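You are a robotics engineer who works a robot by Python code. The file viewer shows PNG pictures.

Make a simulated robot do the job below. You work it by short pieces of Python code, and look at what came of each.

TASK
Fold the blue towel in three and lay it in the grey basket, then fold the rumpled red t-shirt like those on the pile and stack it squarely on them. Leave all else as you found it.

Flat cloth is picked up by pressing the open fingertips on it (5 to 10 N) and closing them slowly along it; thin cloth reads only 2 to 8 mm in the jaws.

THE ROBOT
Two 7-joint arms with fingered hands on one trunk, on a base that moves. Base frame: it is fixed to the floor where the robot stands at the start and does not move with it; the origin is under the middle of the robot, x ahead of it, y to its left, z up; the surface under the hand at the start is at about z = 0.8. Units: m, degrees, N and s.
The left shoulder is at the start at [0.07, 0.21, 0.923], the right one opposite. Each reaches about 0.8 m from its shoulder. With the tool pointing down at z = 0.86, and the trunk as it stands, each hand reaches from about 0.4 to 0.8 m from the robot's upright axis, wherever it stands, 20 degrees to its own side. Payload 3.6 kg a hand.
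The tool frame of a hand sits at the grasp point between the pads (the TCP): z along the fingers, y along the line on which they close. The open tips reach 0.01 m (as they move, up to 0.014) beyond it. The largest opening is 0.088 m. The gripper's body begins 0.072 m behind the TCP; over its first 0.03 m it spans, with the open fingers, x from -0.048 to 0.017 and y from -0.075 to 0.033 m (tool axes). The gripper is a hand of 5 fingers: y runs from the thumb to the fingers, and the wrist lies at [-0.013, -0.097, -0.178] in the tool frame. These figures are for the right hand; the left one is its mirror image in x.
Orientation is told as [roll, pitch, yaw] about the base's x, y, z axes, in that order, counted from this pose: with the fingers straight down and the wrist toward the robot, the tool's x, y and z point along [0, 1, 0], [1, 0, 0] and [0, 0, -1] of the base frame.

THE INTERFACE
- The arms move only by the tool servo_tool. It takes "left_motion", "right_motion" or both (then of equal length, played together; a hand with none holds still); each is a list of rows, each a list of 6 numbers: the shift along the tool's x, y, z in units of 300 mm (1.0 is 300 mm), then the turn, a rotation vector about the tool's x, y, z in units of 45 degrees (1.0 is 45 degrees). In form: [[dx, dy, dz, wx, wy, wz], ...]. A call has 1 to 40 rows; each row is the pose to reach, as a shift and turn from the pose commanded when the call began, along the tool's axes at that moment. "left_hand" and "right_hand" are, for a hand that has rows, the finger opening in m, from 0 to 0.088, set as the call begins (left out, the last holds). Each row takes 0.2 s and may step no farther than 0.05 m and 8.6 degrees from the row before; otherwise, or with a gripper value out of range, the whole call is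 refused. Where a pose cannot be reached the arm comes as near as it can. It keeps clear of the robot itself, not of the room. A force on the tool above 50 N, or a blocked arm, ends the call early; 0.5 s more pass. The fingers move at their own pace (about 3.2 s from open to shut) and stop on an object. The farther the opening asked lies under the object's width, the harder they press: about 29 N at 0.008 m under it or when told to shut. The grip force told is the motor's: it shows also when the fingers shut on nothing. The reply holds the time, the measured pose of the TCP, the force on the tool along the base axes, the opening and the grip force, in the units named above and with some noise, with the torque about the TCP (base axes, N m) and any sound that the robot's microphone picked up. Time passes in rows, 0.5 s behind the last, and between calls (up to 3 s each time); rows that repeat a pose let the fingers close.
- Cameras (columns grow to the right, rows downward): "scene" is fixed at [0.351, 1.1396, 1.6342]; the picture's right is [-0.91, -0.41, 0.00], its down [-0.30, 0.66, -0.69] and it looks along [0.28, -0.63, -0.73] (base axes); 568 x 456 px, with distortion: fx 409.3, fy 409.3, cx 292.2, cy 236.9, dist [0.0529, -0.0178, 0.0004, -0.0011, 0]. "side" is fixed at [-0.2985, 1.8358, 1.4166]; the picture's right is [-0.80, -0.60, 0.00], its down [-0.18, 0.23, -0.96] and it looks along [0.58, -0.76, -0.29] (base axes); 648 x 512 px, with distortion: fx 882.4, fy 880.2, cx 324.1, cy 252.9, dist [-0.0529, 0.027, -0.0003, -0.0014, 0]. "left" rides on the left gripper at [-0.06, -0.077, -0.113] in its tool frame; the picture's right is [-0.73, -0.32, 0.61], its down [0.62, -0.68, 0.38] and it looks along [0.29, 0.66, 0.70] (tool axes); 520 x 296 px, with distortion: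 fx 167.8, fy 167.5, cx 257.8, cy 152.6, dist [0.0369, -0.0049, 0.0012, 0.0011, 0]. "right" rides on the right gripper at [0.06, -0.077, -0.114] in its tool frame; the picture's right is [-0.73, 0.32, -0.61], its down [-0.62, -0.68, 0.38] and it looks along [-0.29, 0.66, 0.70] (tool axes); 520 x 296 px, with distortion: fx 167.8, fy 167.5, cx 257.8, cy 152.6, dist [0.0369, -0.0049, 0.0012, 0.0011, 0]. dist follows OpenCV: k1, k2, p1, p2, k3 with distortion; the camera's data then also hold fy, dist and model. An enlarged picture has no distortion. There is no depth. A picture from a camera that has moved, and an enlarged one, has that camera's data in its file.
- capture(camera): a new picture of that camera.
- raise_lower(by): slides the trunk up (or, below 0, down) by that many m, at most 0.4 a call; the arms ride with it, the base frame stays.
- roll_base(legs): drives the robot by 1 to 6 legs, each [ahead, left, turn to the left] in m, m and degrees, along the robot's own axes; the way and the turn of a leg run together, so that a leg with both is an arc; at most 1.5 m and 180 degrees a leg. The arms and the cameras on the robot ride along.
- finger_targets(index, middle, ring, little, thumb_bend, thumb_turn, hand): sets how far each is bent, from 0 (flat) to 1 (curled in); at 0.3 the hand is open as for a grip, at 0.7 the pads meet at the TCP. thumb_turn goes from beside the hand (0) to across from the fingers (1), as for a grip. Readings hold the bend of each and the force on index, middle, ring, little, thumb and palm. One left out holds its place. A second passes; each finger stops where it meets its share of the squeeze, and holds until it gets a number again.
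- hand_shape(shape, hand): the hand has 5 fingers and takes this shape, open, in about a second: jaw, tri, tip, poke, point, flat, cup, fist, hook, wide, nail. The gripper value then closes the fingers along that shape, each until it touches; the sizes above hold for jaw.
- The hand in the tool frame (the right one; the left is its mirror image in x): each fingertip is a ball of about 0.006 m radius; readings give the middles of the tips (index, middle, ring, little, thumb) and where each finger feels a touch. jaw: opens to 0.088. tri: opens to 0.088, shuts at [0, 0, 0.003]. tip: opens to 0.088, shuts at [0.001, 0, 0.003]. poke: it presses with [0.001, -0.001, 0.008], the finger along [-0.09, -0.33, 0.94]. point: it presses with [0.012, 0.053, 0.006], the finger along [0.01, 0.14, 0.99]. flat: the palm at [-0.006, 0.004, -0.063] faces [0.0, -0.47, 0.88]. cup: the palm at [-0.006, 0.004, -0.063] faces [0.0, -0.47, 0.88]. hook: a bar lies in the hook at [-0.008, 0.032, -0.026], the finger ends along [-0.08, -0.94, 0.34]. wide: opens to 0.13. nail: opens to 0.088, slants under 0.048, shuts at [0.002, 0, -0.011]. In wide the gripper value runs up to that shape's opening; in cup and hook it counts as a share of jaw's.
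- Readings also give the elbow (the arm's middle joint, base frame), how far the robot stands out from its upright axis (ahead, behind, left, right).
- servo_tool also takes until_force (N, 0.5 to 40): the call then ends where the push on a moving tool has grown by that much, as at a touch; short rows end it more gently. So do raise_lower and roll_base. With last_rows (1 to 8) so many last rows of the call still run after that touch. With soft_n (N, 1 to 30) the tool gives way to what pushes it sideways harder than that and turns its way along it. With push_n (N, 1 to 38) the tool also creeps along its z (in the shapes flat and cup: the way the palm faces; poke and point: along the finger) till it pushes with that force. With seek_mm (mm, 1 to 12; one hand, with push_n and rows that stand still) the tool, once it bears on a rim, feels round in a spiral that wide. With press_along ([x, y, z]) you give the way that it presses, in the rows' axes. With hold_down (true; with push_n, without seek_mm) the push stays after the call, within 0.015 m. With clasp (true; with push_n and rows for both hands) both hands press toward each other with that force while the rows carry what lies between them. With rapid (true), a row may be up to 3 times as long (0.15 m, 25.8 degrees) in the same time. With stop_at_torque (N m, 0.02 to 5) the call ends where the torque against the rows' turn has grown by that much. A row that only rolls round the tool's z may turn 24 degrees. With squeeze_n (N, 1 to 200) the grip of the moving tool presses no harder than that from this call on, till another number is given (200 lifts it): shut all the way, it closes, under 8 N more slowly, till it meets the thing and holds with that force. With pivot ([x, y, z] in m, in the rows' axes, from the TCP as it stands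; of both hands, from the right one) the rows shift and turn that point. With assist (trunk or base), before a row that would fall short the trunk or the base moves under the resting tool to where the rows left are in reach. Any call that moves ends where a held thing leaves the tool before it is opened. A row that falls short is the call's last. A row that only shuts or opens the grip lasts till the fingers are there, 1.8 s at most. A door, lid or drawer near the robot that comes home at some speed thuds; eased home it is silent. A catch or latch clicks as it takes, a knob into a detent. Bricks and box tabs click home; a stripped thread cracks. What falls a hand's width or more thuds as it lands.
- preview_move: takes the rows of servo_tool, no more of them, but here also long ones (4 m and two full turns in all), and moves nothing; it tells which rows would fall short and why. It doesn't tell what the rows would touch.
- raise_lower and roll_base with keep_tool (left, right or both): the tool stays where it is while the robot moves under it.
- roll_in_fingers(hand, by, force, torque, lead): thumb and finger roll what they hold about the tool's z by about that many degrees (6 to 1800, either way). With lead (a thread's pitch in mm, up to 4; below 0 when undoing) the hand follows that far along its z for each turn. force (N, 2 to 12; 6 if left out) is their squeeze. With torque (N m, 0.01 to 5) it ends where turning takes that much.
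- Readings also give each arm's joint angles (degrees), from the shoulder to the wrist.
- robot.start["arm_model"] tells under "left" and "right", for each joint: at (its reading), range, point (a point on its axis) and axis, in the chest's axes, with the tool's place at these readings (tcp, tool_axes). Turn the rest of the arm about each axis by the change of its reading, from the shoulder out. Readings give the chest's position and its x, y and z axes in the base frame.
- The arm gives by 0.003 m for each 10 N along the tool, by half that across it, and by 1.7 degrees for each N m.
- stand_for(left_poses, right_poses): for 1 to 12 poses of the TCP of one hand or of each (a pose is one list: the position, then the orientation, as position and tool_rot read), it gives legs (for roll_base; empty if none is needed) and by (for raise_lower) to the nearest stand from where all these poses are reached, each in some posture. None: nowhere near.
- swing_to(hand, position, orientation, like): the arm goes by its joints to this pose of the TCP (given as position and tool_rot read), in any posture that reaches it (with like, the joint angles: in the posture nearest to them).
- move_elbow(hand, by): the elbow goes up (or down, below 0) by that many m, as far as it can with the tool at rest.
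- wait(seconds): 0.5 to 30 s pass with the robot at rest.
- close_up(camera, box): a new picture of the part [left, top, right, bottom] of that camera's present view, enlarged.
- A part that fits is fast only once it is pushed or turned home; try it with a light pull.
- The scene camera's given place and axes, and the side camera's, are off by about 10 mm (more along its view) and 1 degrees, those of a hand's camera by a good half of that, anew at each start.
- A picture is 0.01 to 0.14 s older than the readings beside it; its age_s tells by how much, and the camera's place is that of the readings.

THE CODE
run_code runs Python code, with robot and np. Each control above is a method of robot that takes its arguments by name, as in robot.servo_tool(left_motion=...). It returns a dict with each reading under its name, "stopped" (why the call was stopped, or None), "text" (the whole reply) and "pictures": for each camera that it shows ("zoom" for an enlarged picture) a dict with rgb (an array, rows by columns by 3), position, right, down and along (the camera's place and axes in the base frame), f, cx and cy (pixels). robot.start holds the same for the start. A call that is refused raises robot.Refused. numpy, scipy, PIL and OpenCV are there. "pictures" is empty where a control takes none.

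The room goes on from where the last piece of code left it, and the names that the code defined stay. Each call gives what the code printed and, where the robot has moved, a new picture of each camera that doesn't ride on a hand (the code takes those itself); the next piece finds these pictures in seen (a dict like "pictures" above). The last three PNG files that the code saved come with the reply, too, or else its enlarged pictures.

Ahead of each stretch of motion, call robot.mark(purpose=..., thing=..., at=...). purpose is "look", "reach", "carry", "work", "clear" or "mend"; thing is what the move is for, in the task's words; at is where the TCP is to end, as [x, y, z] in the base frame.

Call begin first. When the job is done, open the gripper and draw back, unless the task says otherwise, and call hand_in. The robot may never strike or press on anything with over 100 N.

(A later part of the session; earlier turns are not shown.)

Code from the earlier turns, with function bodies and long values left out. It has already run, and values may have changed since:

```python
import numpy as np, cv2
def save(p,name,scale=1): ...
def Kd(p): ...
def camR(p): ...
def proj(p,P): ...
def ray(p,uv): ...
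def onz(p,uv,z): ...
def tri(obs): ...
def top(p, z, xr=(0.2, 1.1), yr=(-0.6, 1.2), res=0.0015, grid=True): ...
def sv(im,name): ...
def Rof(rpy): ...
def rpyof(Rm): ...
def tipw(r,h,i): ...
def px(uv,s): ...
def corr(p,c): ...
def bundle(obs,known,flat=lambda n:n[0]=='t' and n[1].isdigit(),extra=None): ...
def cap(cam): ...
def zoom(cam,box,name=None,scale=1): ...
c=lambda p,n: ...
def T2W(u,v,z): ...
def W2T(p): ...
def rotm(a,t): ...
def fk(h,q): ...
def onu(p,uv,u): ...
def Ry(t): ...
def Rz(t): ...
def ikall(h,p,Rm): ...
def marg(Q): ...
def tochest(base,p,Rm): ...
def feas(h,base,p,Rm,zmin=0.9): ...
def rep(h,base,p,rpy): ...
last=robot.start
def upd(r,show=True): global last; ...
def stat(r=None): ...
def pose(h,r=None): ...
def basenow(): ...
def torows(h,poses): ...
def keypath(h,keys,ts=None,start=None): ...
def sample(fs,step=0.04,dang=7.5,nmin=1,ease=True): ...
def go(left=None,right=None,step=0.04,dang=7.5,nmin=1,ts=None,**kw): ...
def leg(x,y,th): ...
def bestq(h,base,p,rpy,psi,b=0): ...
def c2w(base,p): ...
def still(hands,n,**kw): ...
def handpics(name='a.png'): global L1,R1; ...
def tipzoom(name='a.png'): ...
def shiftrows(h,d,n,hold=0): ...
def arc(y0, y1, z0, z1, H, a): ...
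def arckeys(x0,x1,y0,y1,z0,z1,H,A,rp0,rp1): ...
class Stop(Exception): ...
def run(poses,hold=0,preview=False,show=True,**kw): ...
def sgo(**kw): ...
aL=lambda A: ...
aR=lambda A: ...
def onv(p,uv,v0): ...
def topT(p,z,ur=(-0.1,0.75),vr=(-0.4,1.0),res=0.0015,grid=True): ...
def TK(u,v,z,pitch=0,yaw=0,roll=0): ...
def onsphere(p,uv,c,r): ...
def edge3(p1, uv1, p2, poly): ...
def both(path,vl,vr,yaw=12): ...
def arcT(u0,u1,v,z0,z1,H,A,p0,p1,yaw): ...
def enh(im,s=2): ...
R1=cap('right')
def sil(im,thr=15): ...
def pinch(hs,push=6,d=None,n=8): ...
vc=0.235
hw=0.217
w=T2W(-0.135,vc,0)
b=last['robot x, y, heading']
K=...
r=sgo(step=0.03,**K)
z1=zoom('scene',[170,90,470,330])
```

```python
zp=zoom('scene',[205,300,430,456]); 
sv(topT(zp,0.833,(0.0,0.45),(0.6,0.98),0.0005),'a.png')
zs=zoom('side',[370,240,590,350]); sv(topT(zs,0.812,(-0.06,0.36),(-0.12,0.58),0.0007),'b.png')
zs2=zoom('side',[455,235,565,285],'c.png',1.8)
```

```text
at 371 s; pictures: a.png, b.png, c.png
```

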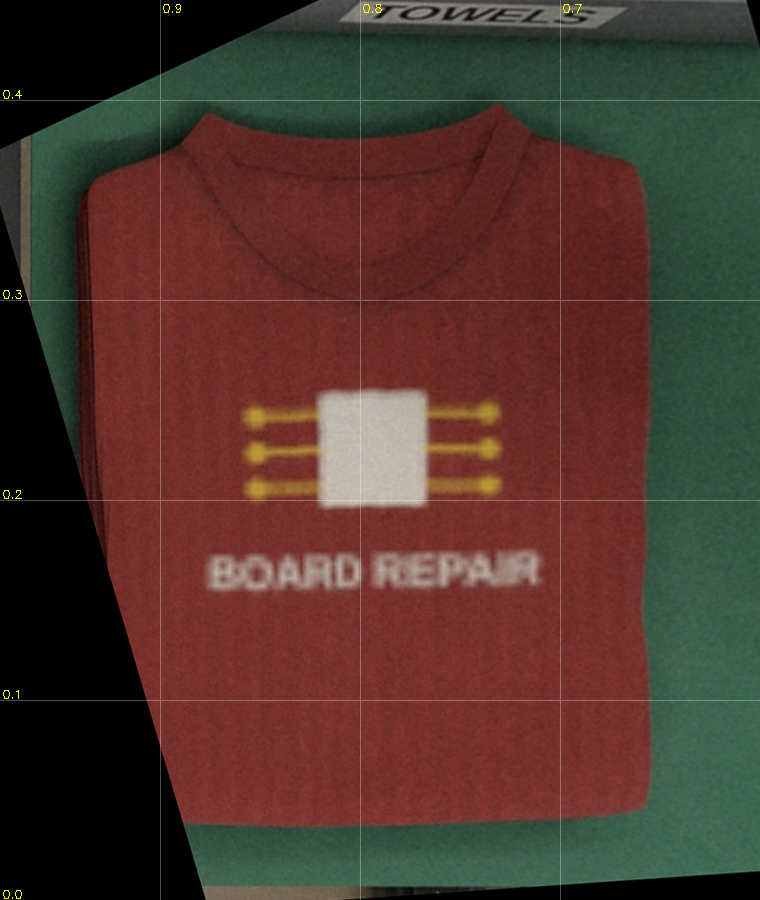

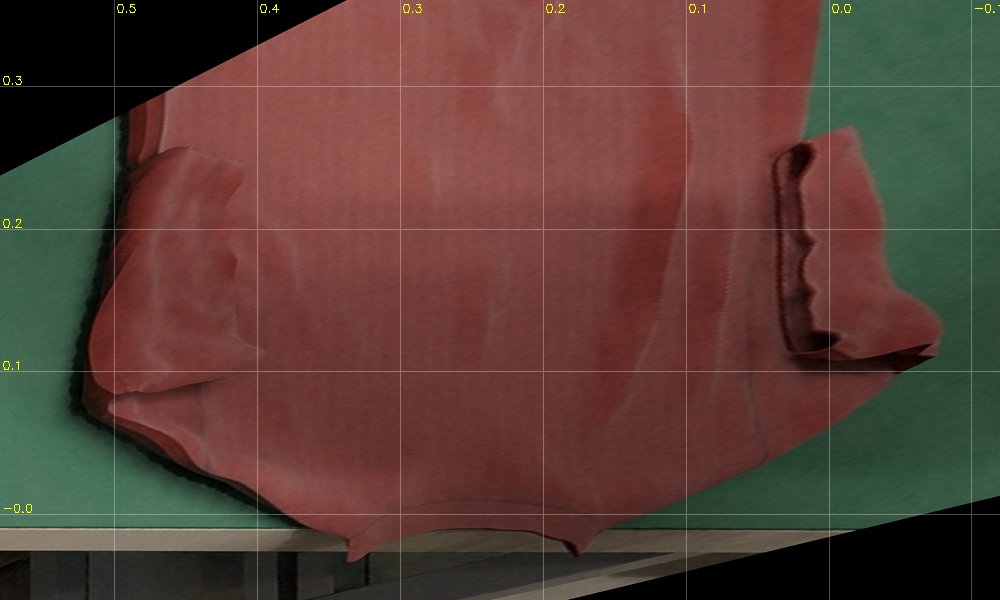

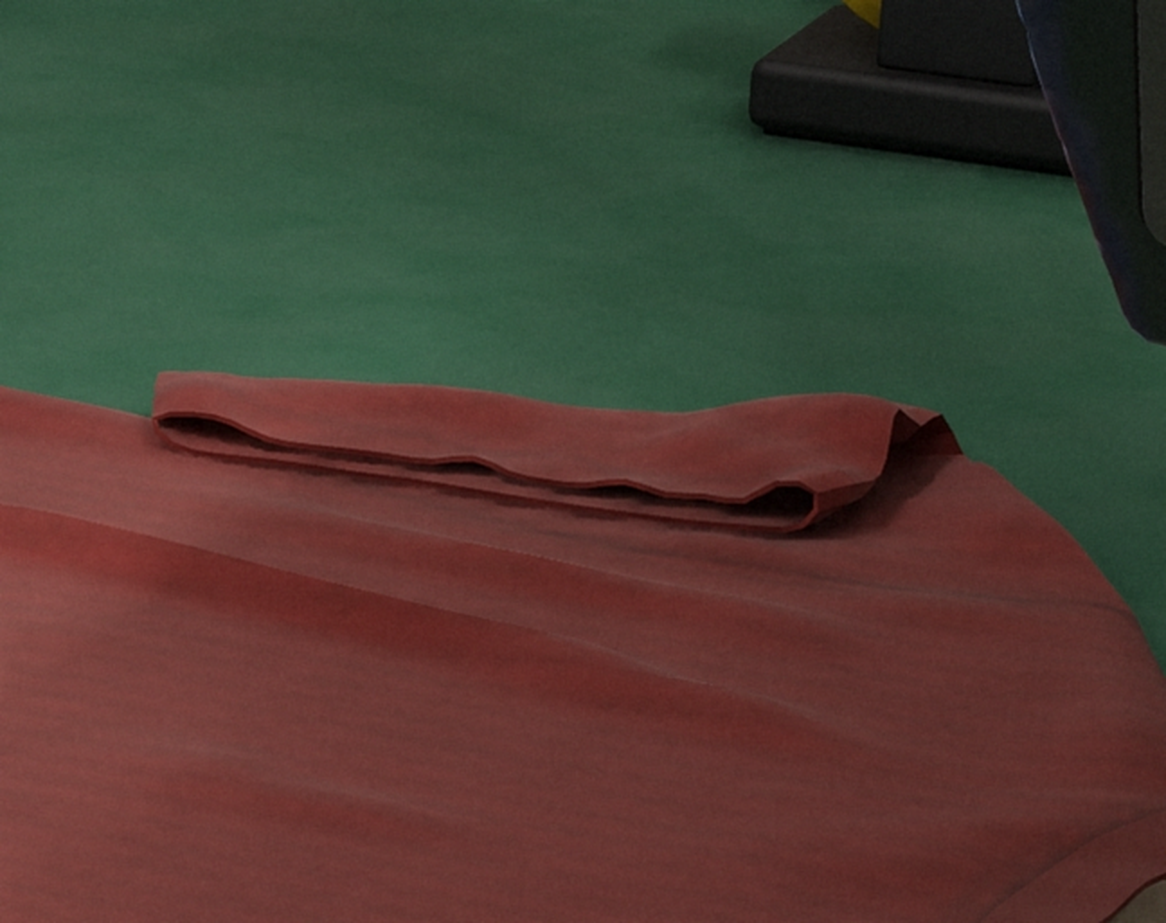

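```python
print(basenow())
```

```text
(0.1737, 0.2179, 6.4, 1.1133)
at 371 s; pictures: none, as the robot has not moved
```

```python
vc=0.237
def flapkeys(s,yn=(-90,-50),yf=60,rf=0,x0=0.19):
    N=[(0.175,x0,0.815),(0.185,0.185,0.90),(0.20,0.13,0.945),(0.21,0.03,0.915),(0.215,-0.03,0.835)]
    F=[(0.625,0.226,0.81),(0.625,0.205,0.86),(0.625,0.145,0.885),(0.625,0.085,0.865),(0.625,0.06,0.828)]
    kn=[TK(u,vc+s*x,z,0,s*(yn[0]+(yn[1]-yn[0])*i/4)) for i,(u,x,z) in enumerate(N)]
    kf=[TK(u,vc+s*x,z,0,s*yf,-s*rf) for u,x,z in F]
    return kn,kf
def baseok(ub,vb,hd):
    a=np.radians(hd); Rb=np.array([[np.cos(a),-np.sin(a)],[np.sin(a),np.cos(a)]])
    t=np.linspace(-0.245,0.245,15); pts=np.array([[0.245,y] for y in t]+[[x,0.245] for x in t]+[[x,-0.245] for x in t])@Rb.T+[ub,vb]
    m=pts[:,0]>0.0
    return not(np.any(pts[m,1]<-0.03) or np.any(pts[m,1]>0.87) or np.any(pts[:,0]>0.31))
def mg(h,base,k):
    f=feas(h,base,k[0],Rof(k[1]))
    if f is None: return -99
    return f[0][0].max()
def chestclear(base,k,h):
    p,Rm=tochest(base,k[0],Rof(k[1])); sx=1 if h=='right' else -1
    out=9
    for o,rad in(([-0.013*sx,-0.097,-0.178],0.06),([0.06*sx,-0.077,-0.114],0.03),([0,0,-0.07],0.05)):
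        q=p+Rm@np.array(o); d=np.maximum(np.abs(q-[0,0,-0.05])-[0.125,0.14,0.11],0); out=min(out,np.linalg.norm(d)-rad)
    return out
import time,itertools
def search(s,cz=(1.113,),**kw):
    kn,kf=flapkeys(s,**kw); hn,hf=('left','right') if s>0 else ('right','left'); res=[]
    for ub,dv,hd,z in itertools.product(np.arange(-0.22,-0.03,0.03),np.arange(-0.1,0.3,0.04),(10,20,30,40,50),cz):
        vb=vc+s*dv
        if not baseok(ub,vb,s*hd): continue
        w=T2W(ub,vb,0); base=(w[0],w[1],6.7+s*hd,z)
        m=99
        for h,k in[(hf,kf[0]),(hn,kn[2]),(hn,kn[0]),(hn,kn[4]),(hf,kf[4]),(hn,kn[1]),(hn,kn[3])]:
            m=min(m,mg(h,base,k))
            if m<0:break
        if m>0: res.append((round(m,1),round(min(chestclear(base,k,hn) for k in kn),3),round(ub,2),round(vb,3),s*hd,z))
    return sorted(res,reverse=True)
t0=time.time()
for kw in[dict(yf=60,rf=0),dict(yf=75,rf=15)]:
    print(kw); 
    for x in search(1,**kw)[:10]: print('  ',[float(a) for a in x])
print(time.time()-t0)
```

```text
{'yf': 60, 'rf': 0}
   [19.0, 0.02, -0.1, 0.217, 40.0, 1.113]
   [13.3, -0.024, -0.07, 0.257, 40.0, 1.113]
   [13.2, -0.026, -0.04, 0.257, 40.0, 1.113]
   [13.0, 0.013, -0.1, 0.297, 30.0, 1.113]
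   [12.5, 0.004, -0.1, 0.257, 40.0, 1.113]
   [12.5, -0.014, -0.07, 0.297, 30.0, 1.113]
   [12.0, 0.015, -0.07, 0.217, 30.0, 1.113]
   [11.7, -0.005, -0.07, 0.257, 30.0, 1.113]
   [10.9, 0.003, -0.1, 0.217, 50.0, 1.113]
   [10.5, 0.034, -0.13, 0.257, 40.0, 1.113]
{'yf': 75, 'rf': 15}
   [19.0, 0.02, -0.1, 0.217, 40.0, 1.113]
   [18.4, 0.02, -0.1, 0.257, 30.0, 1.113]
   [13.3, -0.024, -0.07, 0.257, 40.0, 1.113]
   [13.2, -0.026, -0.04, 0.257, 40.0, 1.113]
   [13.1, 0.044, -0.13, 0.217, 40.0, 1.113]
   [13.0, 0.013, -0.1, 0.297, 30.0, 1.113]
   [12.5, 0.004, -0.1, 0.257, 40.0, 1.113]
   [12.5, -0.014, -0.07, 0.297, 30.0, 1.113]
   [12.4, 0.042, -0.13, 0.297, 30.0, 1.113]
   [12.0, 0.015, -0.07, 0.217, 30.0, 1.113]
2.1272518634796143
at 371 s; pictures: none, as the robot has not moved
```

```python
for s in(1,-1):
  for kw in[dict(yf=60,rf=15),dict(yf=70,rf=25)]:
    print(s,kw); 
    R_=search(s,cz=(1.113,1.17),**kw)
    R_=sorted(R_,key=lambda x:-min(x[0],x[1]*250))
    for x in R_[:7]: print('  ',[float(a) for a in x])
```

```text
1 {'yf': 60, 'rf': 15}
   [20.3, 0.049, -0.1, 0.217, 40.0, 1.17]
   [17.0, 0.049, -0.1, 0.257, 30.0, 1.17]
   [12.0, 0.058, -0.13, 0.257, 40.0, 1.17]
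   [12.7, 0.045, -0.07, 0.217, 30.0, 1.17]
   [17.1, 0.044, -0.13, 0.217, 40.0, 1.113]
   [12.4, 0.042, -0.13, 0.297, 30.0, 1.113]
   [13.9, 0.04, -0.1, 0.337, 20.0, 1.17]
1 {'yf': 70, 'rf': 25}
   [17.8, 0.066, -0.13, 0.217, 40.0, 1.17]
   [14.1, 0.064, -0.13, 0.297, 30.0, 1.17]
   [14.1, 0.057, -0.13, 0.337, 20.0, 1.113]
   [20.3, 0.049, -0.1, 0.217, 40.0, 1.17]
   [19.1, 0.049, -0.1, 0.257, 30.0, 1.17]
   [12.0, 0.058, -0.13, 0.257, 40.0, 1.17]
   [19.1, 0.047, -0.13, 0.257, 30.0, 1.113]
-1 {'yf': 60, 'rf': 15}
   [19.8, 0.075, -0.1, 0.337, -50.0, 1.17]
   [26.7, 0.06, -0.07, 0.337, -50.0, 1.17]
   [14.9, 0.068, -0.13, 0.297, -50.0, 1.17]
   [23.0, 0.055, -0.1, 0.337, -50.0, 1.113]
   [18.5, 0.052, -0.1, 0.297, -50.0, 1.17]
   [14.0, 0.052, -0.04, 0.337, -40.0, 1.17]
   [20.7, 0.051, -0.07, 0.297, -40.0, 1.17]
-1 {'yf': 70, 'rf': 25}
   [23.7, 0.075, -0.1, 0.337, -50.0, 1.17]
   [19.5, 0.075, -0.13, 0.337, -50.0, 1.113]
   [17.7, 0.069, -0.07, 0.337, -40.0, 1.17]
   [19.9, 0.067, -0.1, 0.297, -40.0, 1.17]
   [17.8, 0.066, -0.13, 0.257, -40.0, 1.17]
   [26.7, 0.06, -0.07, 0.337, -50.0, 1.17]
   [14.9, 0.068, -0.13, 0.297, -50.0, 1.17]
at 371 s; pictures: none, as the robot has not moved
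```

```python
def search2(kn,kf,hn,hf,UB,VB,HD,CZ=(1.113,)):
    res=[]
    for ub,vb,hd,z in itertools.product(UB,VB,HD,CZ):
        if not baseok(ub,vb,hd): continue
        w=T2W(ub,vb,0); base=(w[0],w[1],6.7+hd,z); m=99
        for h,k in[(hf,kf[0]),(hn,kn[2]),(hn,kn[0]),(hn,kn[4]),(hf,kf[4]),(hn,kn[1]),(hn,kn[3]),(hf,kf[2])]:
            m=min(m,mg(h,base,k))
            if m<0:break
        if m>0: res.append((round(m,1),round(min(chestclear(base,k,hn) for k in kn),3),round(ub,2),round(vb,3),hd,z))
    return sorted(res,key=lambda x:-min(x[0],x[1]*250))
N=[(0.175,0.19,0.815),(0.185,0.185,0.90),(0.20,0.13,0.945),(0.21,0.03,0.915),(0.215,-0.03,0.835)]
F=[(0.625,0.226,0.81),(0.625,0.205,0.86),(0.625,0.145,0.885),(0.625,0.085,0.865),(0.625,0.06,0.828)]
for s,yn in[(1,(0,40)),(1,(-20,20)),(1,(-90,-50)),(-1,(0,-40)),(-1,(20,-20)),(-1,(90,50))]:
  for yf,rf in[(-80,0)]:
    kn=[TK(u,vc+s*x,z,0,yn[0]+(yn[1]-yn[0])*i/4) for i,(u,x,z) in enumerate(N)]
    kf=[TK(u,vc+s*x,z,0,yf,rf) for u,x,z in F]
    print(s,yn,yf,rf)
    for x in search2(kn,kf,'right','left',np.arange(-0.16,-0.05,0.03),np.arange(0.3,0.8,0.04),(-40,-50,-60,-70,-80))[:5]: print('  ',[float(a) for a in x])
```

```text
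1 (0, 40) -80 0
   [15.2, 0.047, -0.1, 0.58, -50.0, 1.113]
   [16.5, 0.044, -0.13, 0.58, -60.0, 1.113]
   [12.9, 0.022, -0.13, 0.54, -60.0, 1.113]
   [15.3, 0.019, -0.1, 0.54, -50.0, 1.113]
   [10.1, 0.015, -0.13, 0.5, -50.0, 1.113]
1 (-20, 20) -80 0
   [9.7, 0.034, -0.13, 0.58, -60.0, 1.113]
   [10.9, 0.031, -0.1, 0.58, -50.0, 1.113]
   [1.7, 0.014, -0.07, 0.58, -40.0, 1.113]
   [5.5, 0.001, -0.1, 0.54, -50.0, 1.113]
   [0.5, -0.0, -0.13, 0.58, -80.0, 1.113]
1 (-90, -50) -80 0
-1 (0, -40) -80 0
-1 (20, -20) -80 0
   [6.7, 0.019, -0.07, 0.46, -80.0, 1.113]
   [6.0, 0.004, -0.07, 0.42, -70.0, 1.113]
   [3.6, -0.011, -0.07, 0.38, -60.0, 1.113]
   [2.5, -0.015, -0.07, 0.42, -80.0, 1.113]
   [0.9, -0.023, -0.07, 0.34, -50.0, 1.113]
-1 (90, 50) -80 0
   [17.6, 0.055, -0.07, 0.38, -60.0, 1.113]
   [16.7, 0.039, -0.07, 0.34, -50.0, 1.113]
   [13.9, 0.036, -0.1, 0.34, -60.0, 1.113]
   [11.2, 0.035, -0.07, 0.38, -70.0, 1.113]
   [9.1, 0.027, -0.1, 0.3, -50.0, 1.113]
at 371 s; pictures: none, as the robot has not moved
```

```python
def virt(k,bT):
    """key pose in the world as it would be relative to the present base if the robot stood at bT"""
    w=T2W(bT[0],bT[1],0); hv=6.7+bT[2]; b=last['robot x, y, heading']; dR=Rz(np.radians(b[2]-hv))
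    p=dR@(np.array(k[0])-[w[0],w[1],0])+[b[0],b[1],0]
    return (p,[k[1][0],k[1][1],k[1][2]+b[2]-hv])
def vprev(bT,**K):
    return go(preview=True,step=0.12,dang=22,**{h:[virt(k,bT) for k in ks] for h,ks in K.items()},ts=np.arange(1,len(list(K.values())[0])+1))
def flap(s,yn=(-90,-50),yf=65,rf=20,uf=0.615):
    N=[(0.178,0.195,0.87),(0.178,0.195,0.815),(0.185,0.185,0.90),(0.20,0.13,0.945),(0.21,0.03,0.915),(0.215,-0.03,0.835)]
    F=[(uf,0.226,0.87),(uf,0.226,0.81),(uf,0.205,0.86),(uf,0.145,0.885),(uf,0.085,0.865),(uf,0.06,0.828)]
    kn=[TK(u,vc+s*x,z,0,s*(yn[0]+(yn[1]-yn[0])*max(i-1,0)/4)) for i,(u,x,z) in enumerate(N)]
    kf=[TK(u,vc+s*x,z,3,s*yf,-s*rf) for u,x,z in F]
    return dict(left=kn,right=kf) if s>0 else dict(left=kf,right=kn)
K=flap(1)
for x in search2(K['left'][1:],K['right'][1:],'left','right',np.arange(-0.17,-0.09,0.01),np.arange(0.18,0.32,0.015),(28,32,36,40,44))[:8]: print('  ',[float(a) for a in x])
for bT in[(-0.13,0.237,35),(-0.135,0.22,40)]:
    print(bT,baseok(*bT)); vprev(bT,**K)
```

```text
[19.2, 0.058, -0.13, 0.18, 44.0, 1.113]
   [14.4, 0.065, -0.15, 0.195, 44.0, 1.113]
   [14.4, 0.065, -0.14, 0.18, 44.0, 1.113]
   [17.6, 0.057, -0.13, 0.195, 40.0, 1.113]
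   [14.1, 0.059, -0.15, 0.225, 40.0, 1.113]
   [15.9, 0.056, -0.14, 0.195, 44.0, 1.113]
   [17.4, 0.056, -0.14, 0.21, 40.0, 1.113]
   [13.3, 0.054, -0.14, 0.3, 28.0, 1.113]
(-0.13, 0.237, 35) True
10 rows: every row is in reach
(-0.135, 0.22, 40) True
10 rows: every row is in reach
at 371 s; pictures: scene, side
```

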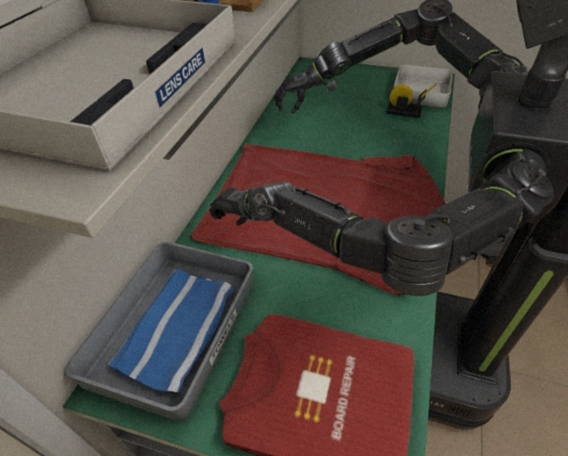

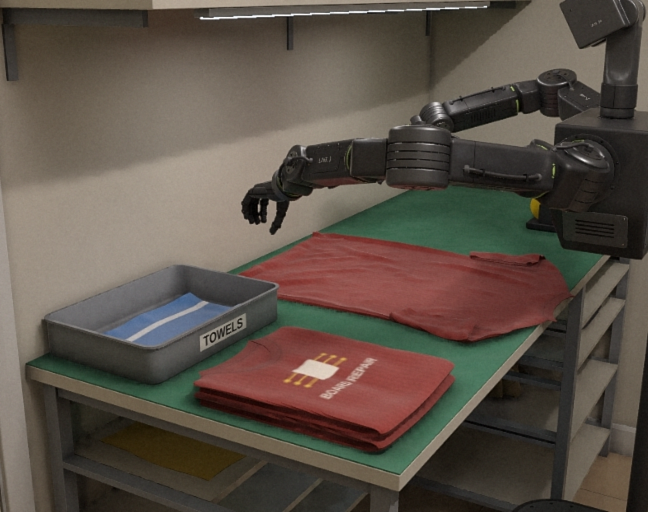

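```python
print([baseok(-0.136,0.228,h) for h in range(0,45,5)])
robot.mark(purpose='reach',thing='left sleeve and hem corner of the red t-shirt',at=[float(x) for x in T2W(0.178,0.435,0.87)])
w=T2W(-0.135,0.225,0)
r=upd(robot.roll_base(legs=[leg(w[0],w[1],6.7+38)]),False)
b=last['robot x, y, heading']; print(W2T(np.array([b[0],b[1],0])),b[2]-6.7,r['stopped'])
print(W2T(pose('left')[0]),W2T(pose('right')[0]))
K=dict(left=[TK(0.19,0.62,0.93,-8,-40),TK(0.178,0.44,0.865,0,-90)],right=[TK(0.56,0.465,0.93,-6,64,-10),TK(0.612,0.463,0.865,3,65,-20)])
r=sgo(step=0.04,**K)
handpics('a.png')
z1=zoom('scene',[170,130,470,330],'c.png',1.6)
```

```text
[True, True, True, True, True, True, True, True, True]
[-0.1336  0.224   0.    ] 37.599999999999994 None
[0.1973 0.8352 0.9695] [0.516  0.4582 0.9703]
16 rows: every row is in reach
t=377.4 stopped: None base [0.1752, 0.2068, 44.3] chest z 1.1154
  l [0.4589 0.4571 0.8652] [0.0, -0.1, -83.4] F [-0.4, -0.4, 0.2] op 0.0279 g 0.0 [0.0, 0.0, 0.0, 0.0, 0.0, 0.0] q [92, 26, -105, 104, 122, -54, -64] el [0.208, 0.689, 1.118]
  r [0.8883 0.5309 0.865 ] [-20.0, 2.9, 71.6] F [-0.9, 0.1, -0.9] op 0.0264 g 0.1 [0.0, 0.1, 0.1, 0.0, 0.1, 0.0] q [94, 26, -120, 48, 95, -36, -6] el [0.654, 0.226, 1.122]
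  >> left joints allow a turn about the tool's z of: [110.0, -30.0] | right joints allow a turn about the tool's z of: [0.0, -20.0]
at 377 s; pictures: scene, side, a.png, c.png
```

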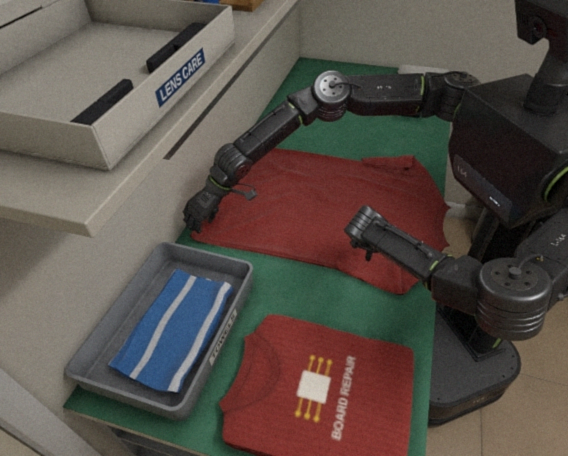

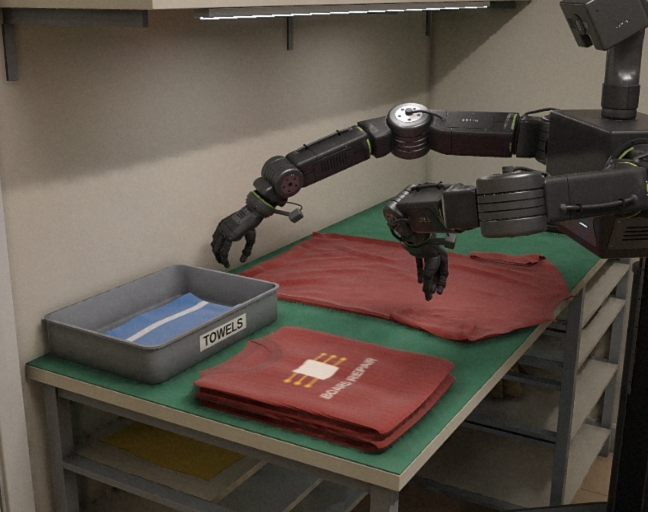

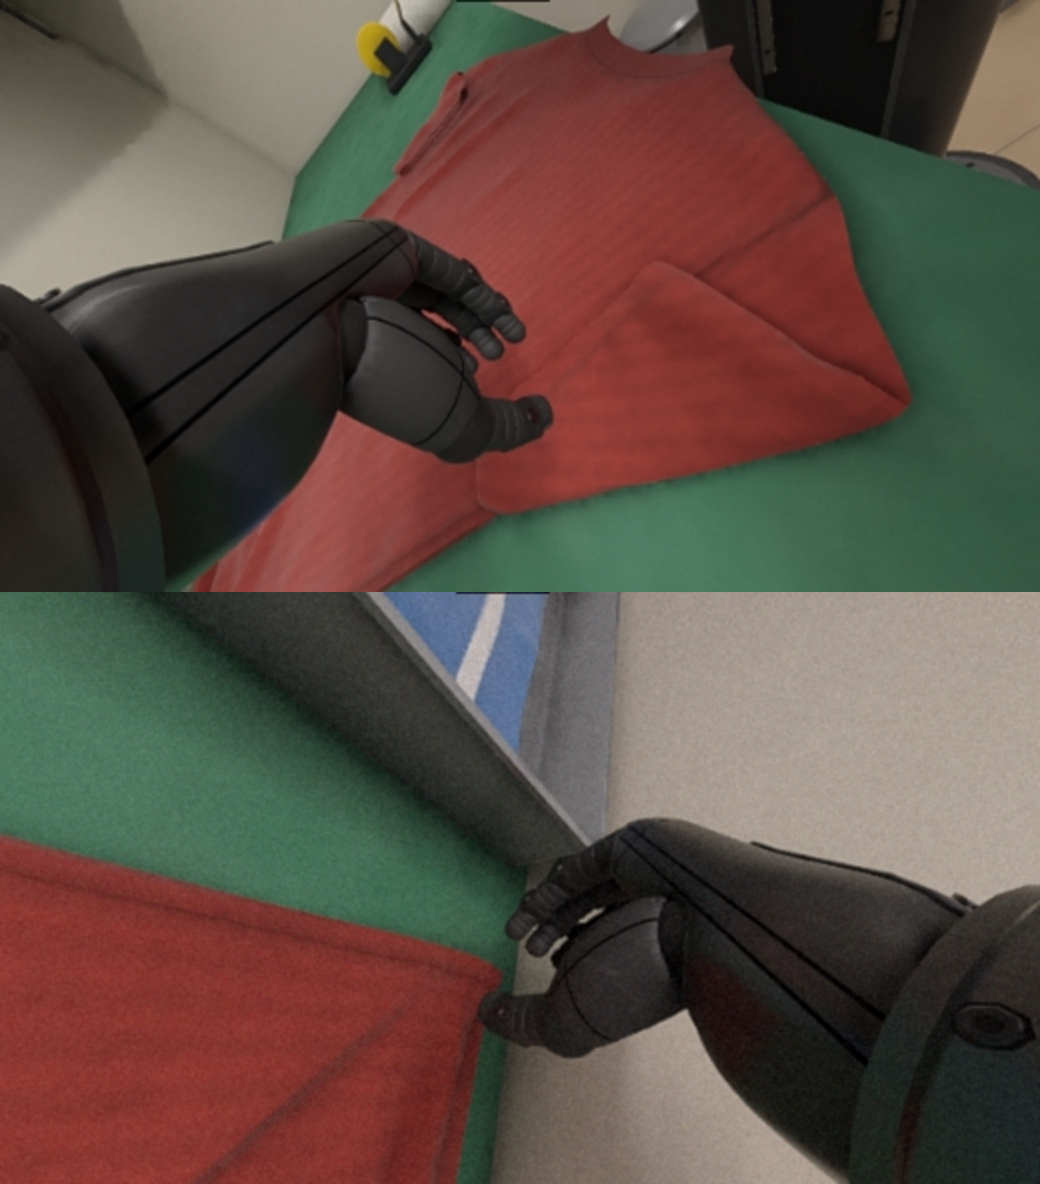

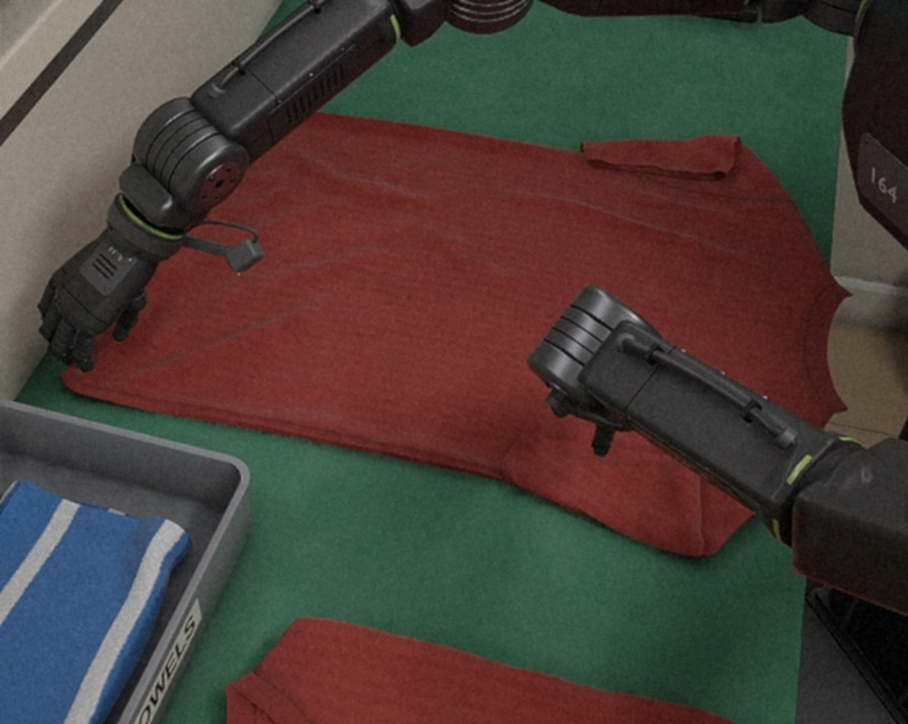

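```python
zl=zoom('left',[200,0,470,280]); 
sv(topT(zl,0.811,(-0.05,0.33),(0.1,0.56),0.0005),'a.png')
sv(topT(R1,0.805,(0.45,0.72),(0.3,0.58),0.0004),'b.png')
```

```text
at 377 s; pictures: a.png, b.png
```

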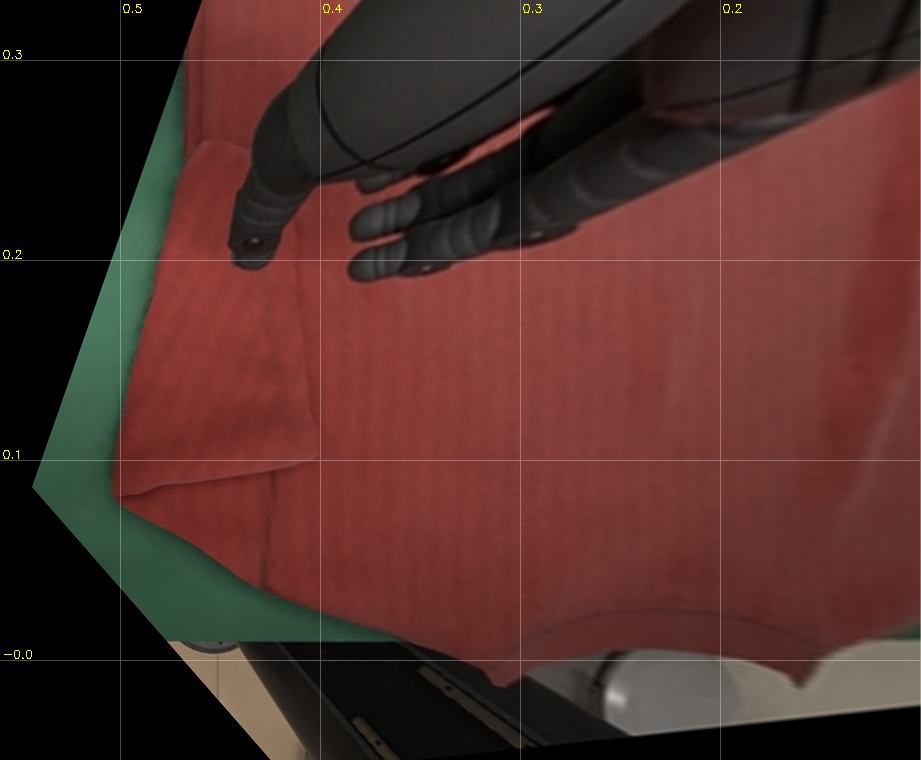

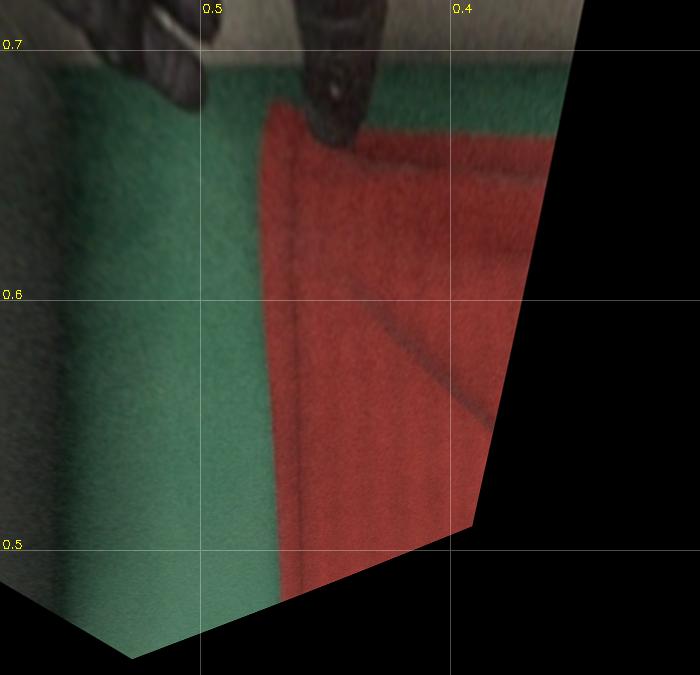

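```python
K=dict(left=[TK(0.170,0.440,0.84,0,-86),TK(0.170,0.440,0.821,0,-86)],right=[TK(0.612,0.463,0.838,3,68,-20),TK(0.612,0.463,0.817,3,68,-20)])
robot.mark(purpose='reach',thing='left sleeve and hem corner of the red t-shirt',at=[float(x) for x in K['left'][-1][0]])
r=sgo(step=0.012,nmin=5,left_hand=0.031,right_hand=0.046,show=False,**K)
pinch(['left','right'],push=5)
tipzoom('a.png')
z2=zoom('side',[380,280,490,350],'b.png',1.5)
```

```text
6 rows: every row is in reach
t=385.6 stopped: None base [0.1752, 0.2069, 44.3] chest z 1.1155
  l [0.4508 0.4578 0.8138] [0.0, -0.1, -79.4] F [-0.3, 0.5, 5.0] op 0.0 g 29.0 [0.0, 0.0, 0.0, 0.0, 0.0, 0.0] q [87, 26, -108, 104, 116, -48, -62] el [0.203, 0.69, 1.089]
  r [0.8885 0.5316 0.8132] [-19.9, 2.9, 74.7] F [0.7, 0.5, 5.7] op 0.0 g 28.6 [3.9, 0.0, 0.0, 0.0, 0.0, 0.0] q [86, 24, -114, 41, 97, -32, -16] el [0.648, 0.236, 1.082]
  >> left_mean force: [-0.62, 0.45, 4.78] | right_mean force: [0.13, 0.37, 5.68] | right_touch: [[0.0089, 0.0065, 0.0106], -, -, -, -] | left joints allow a turn about the tool's z of: [130.0, -30.0] | right joints allow a turn about the tool's z of: [0.0, 0.0]
at 386 s; pictures: scene, side, a.png, b.png
```

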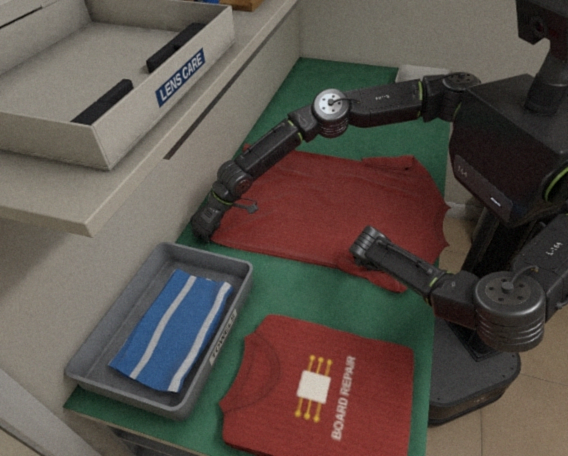

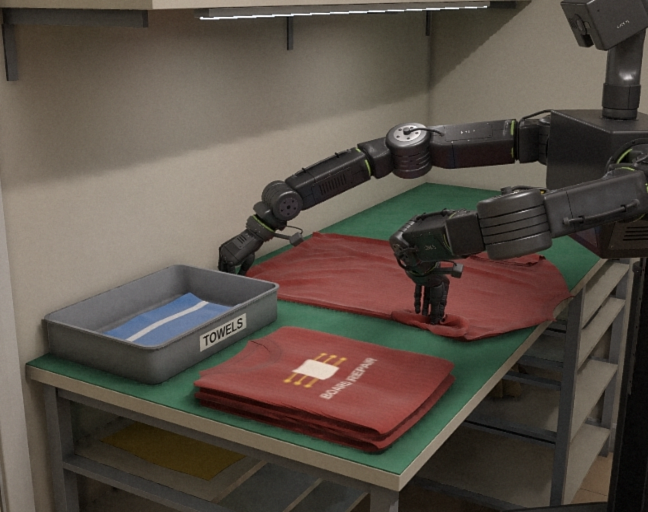

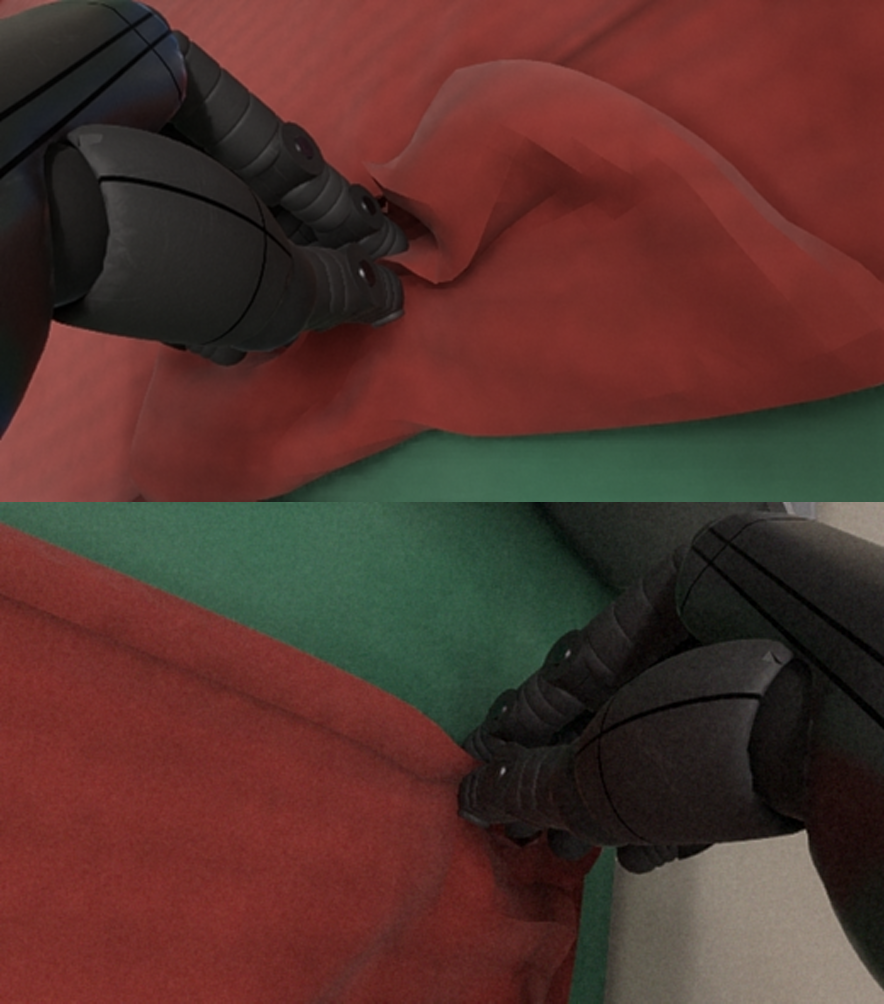

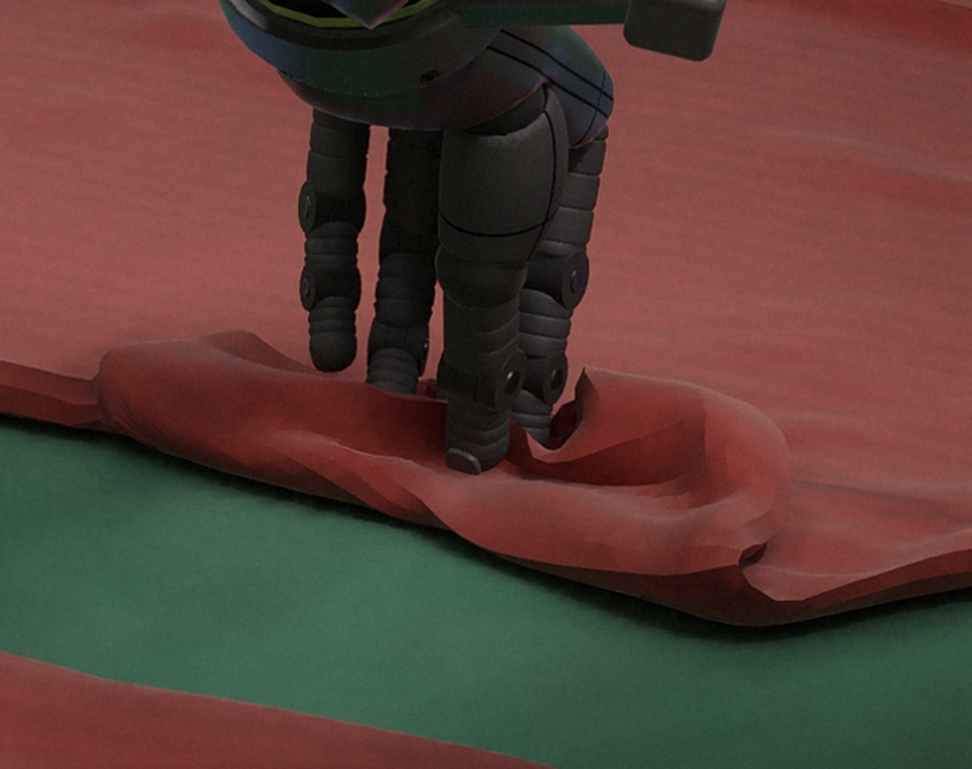

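```python
vc=0.236
robot.mark(purpose='work',thing='left side of the red t-shirt',at=[float(x) for x in T2W(0.194,vc-0.025,0.832)])
K=dict(left=[TK(0.172,vc+0.202,0.84,0,-86),TK(0.178,vc+0.19,0.885,0,-83)],right=[TK(0.612,vc+0.224,0.83,3,68,-20),TK(0.612,vc+0.21,0.853,3,68,-20)])
r=sgo(step=0.018,ts=[1,2.4],**K)
handpics('a.png')
z2=zoom('side',[220,200,590,370],'b.png',1.8)
```

```text
6 rows: every row is in reach
t=387.3 stopped: None base [0.1752, 0.2068, 44.3] chest z 1.1111
  l [0.4621 0.4434 0.8833] [0.0, 0.1, -76.2] F [-0.5, -0.2, 0.0] op 0.0 g 29.1 [0.0, 0.0, 0.0, 0.1, 0.0, 0.0] q [95, 26, -105, 109, 119, -50, -52] el [0.206, 0.689, 1.129]
  r [0.8901 0.5138 0.8505] [-19.8, 3.0, 74.7] F [-1.2, 0.3, -1.1] op 0.0 g 13.2 [0.0, 0.1, 0.0, 0.0, 0.0, 0.0] q [92, 31, -116, 52, 93, -35, -10] el [0.662, 0.205, 1.11]
  >> left joints allow a turn about the tool's z of: [90.0, -30.0] | right joints allow a turn about the tool's z of: [0.0, -20.0]
at 388 s; pictures: scene, side, a.png, b.png
```

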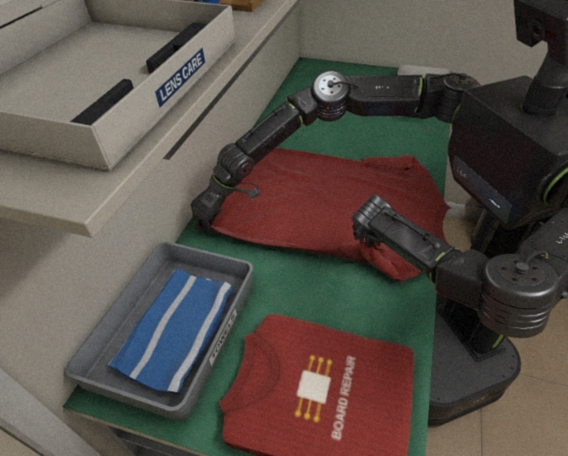

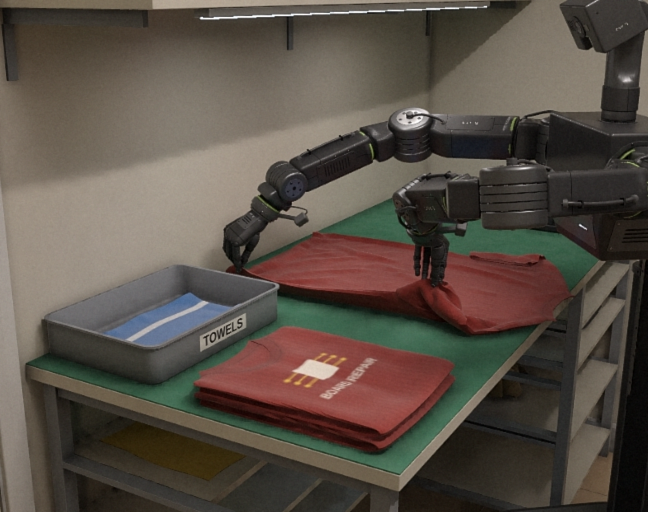

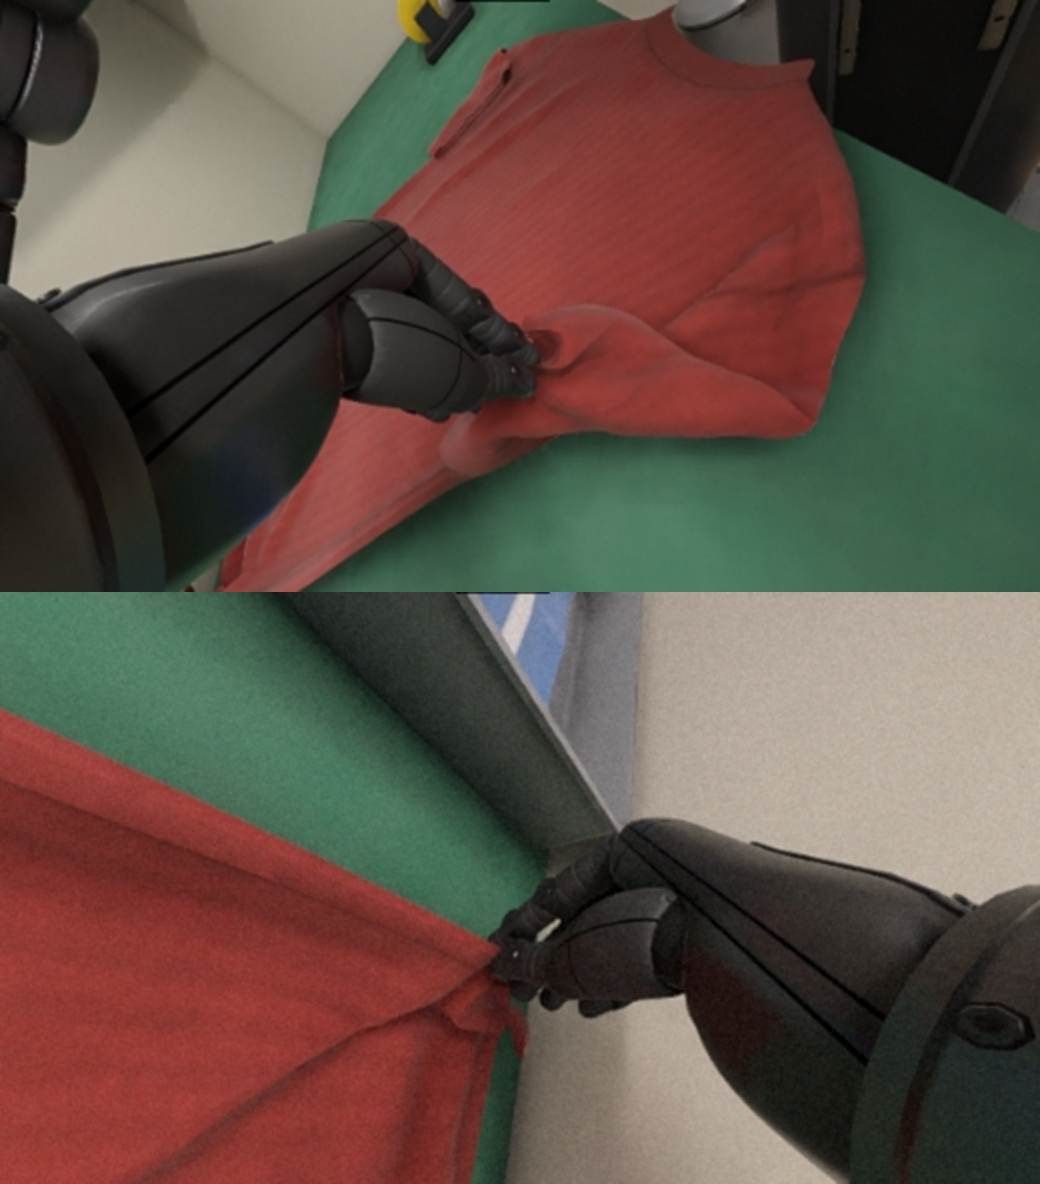

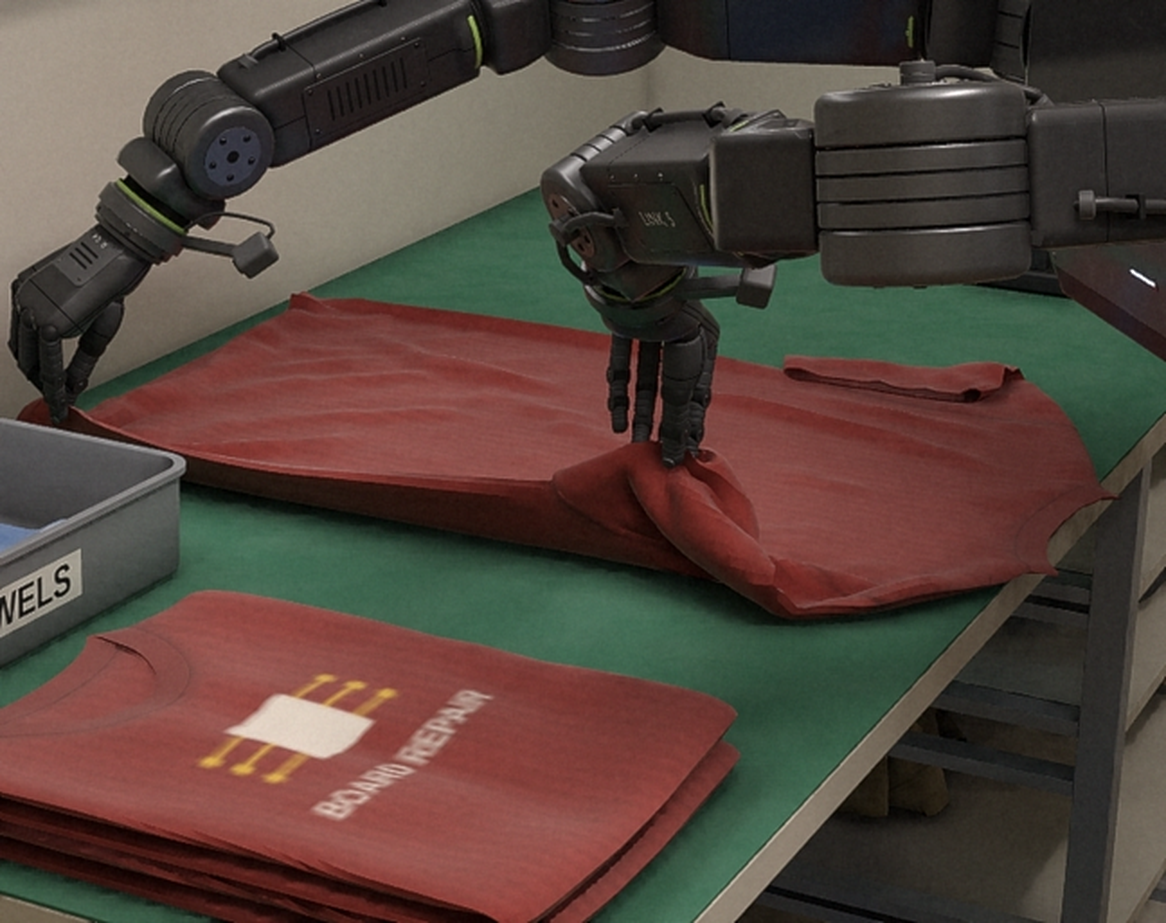

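```python
N=[(0.186,0.15,0.945,-78),(0.193,0.075,0.94,-72),(0.198,0.005,0.89,-66),(0.200,-0.022,0.838,-62)]
F=[(0.612,0.17,0.878),(0.612,0.12,0.88),(0.612,0.082,0.858),(0.612,0.064,0.831)]
K=dict(left=[TK(u,vc+x,z,0,y) for u,x,z,y in N],right=[TK(u,vc+x,z,3,68,-20) for u,x,z in F])
r=sgo(step=0.02,ts=[0.072,0.147,0.232,0.29],**K)
handpics('a.png')
z2=zoom('side',[220,200,590,370],'b.png',1.8)
z1=zoom('scene',[170,120,470,320]); sv(topT(z1,0.808,(-0.08,0.72),(-0.15,0.55),0.0008),'c.png')
```

```text
16 rows: every row is in reach
t=392.2 stopped: None base [0.1752, 0.2069, 44.3] chest z 1.1132
  l [0.5071 0.2357 0.8371] [-0.1, 0.3, -55.3] F [-0.5, -0.6, 0.0] op 0.0 g 29.1 [0.0, 0.1, 0.0, 0.1, 0.1, 0.0] q [95, -9, -111, 106, 72, -33, 27] el [0.342, 0.565, 1.129]
  r [0.9068 0.3678 0.8317] [-20.2, 3.4, 74.7] F [-0.4, 0.4, -0.6] op 0.0 g 13.1 [0.1, 0.0, 0.1, 0.0, 0.1, 0.0] q [98, 55, -123, 75, 86, -29, -10] el [0.676, 0.077, 1.124]
  >> left joints allow a turn about the tool's z of: [0.0, -70.0] | right joints allow a turn about the tool's z of: [0.0, 0.0]
at 392 s; pictures: scene, side, a.png, b.png, c.png
```

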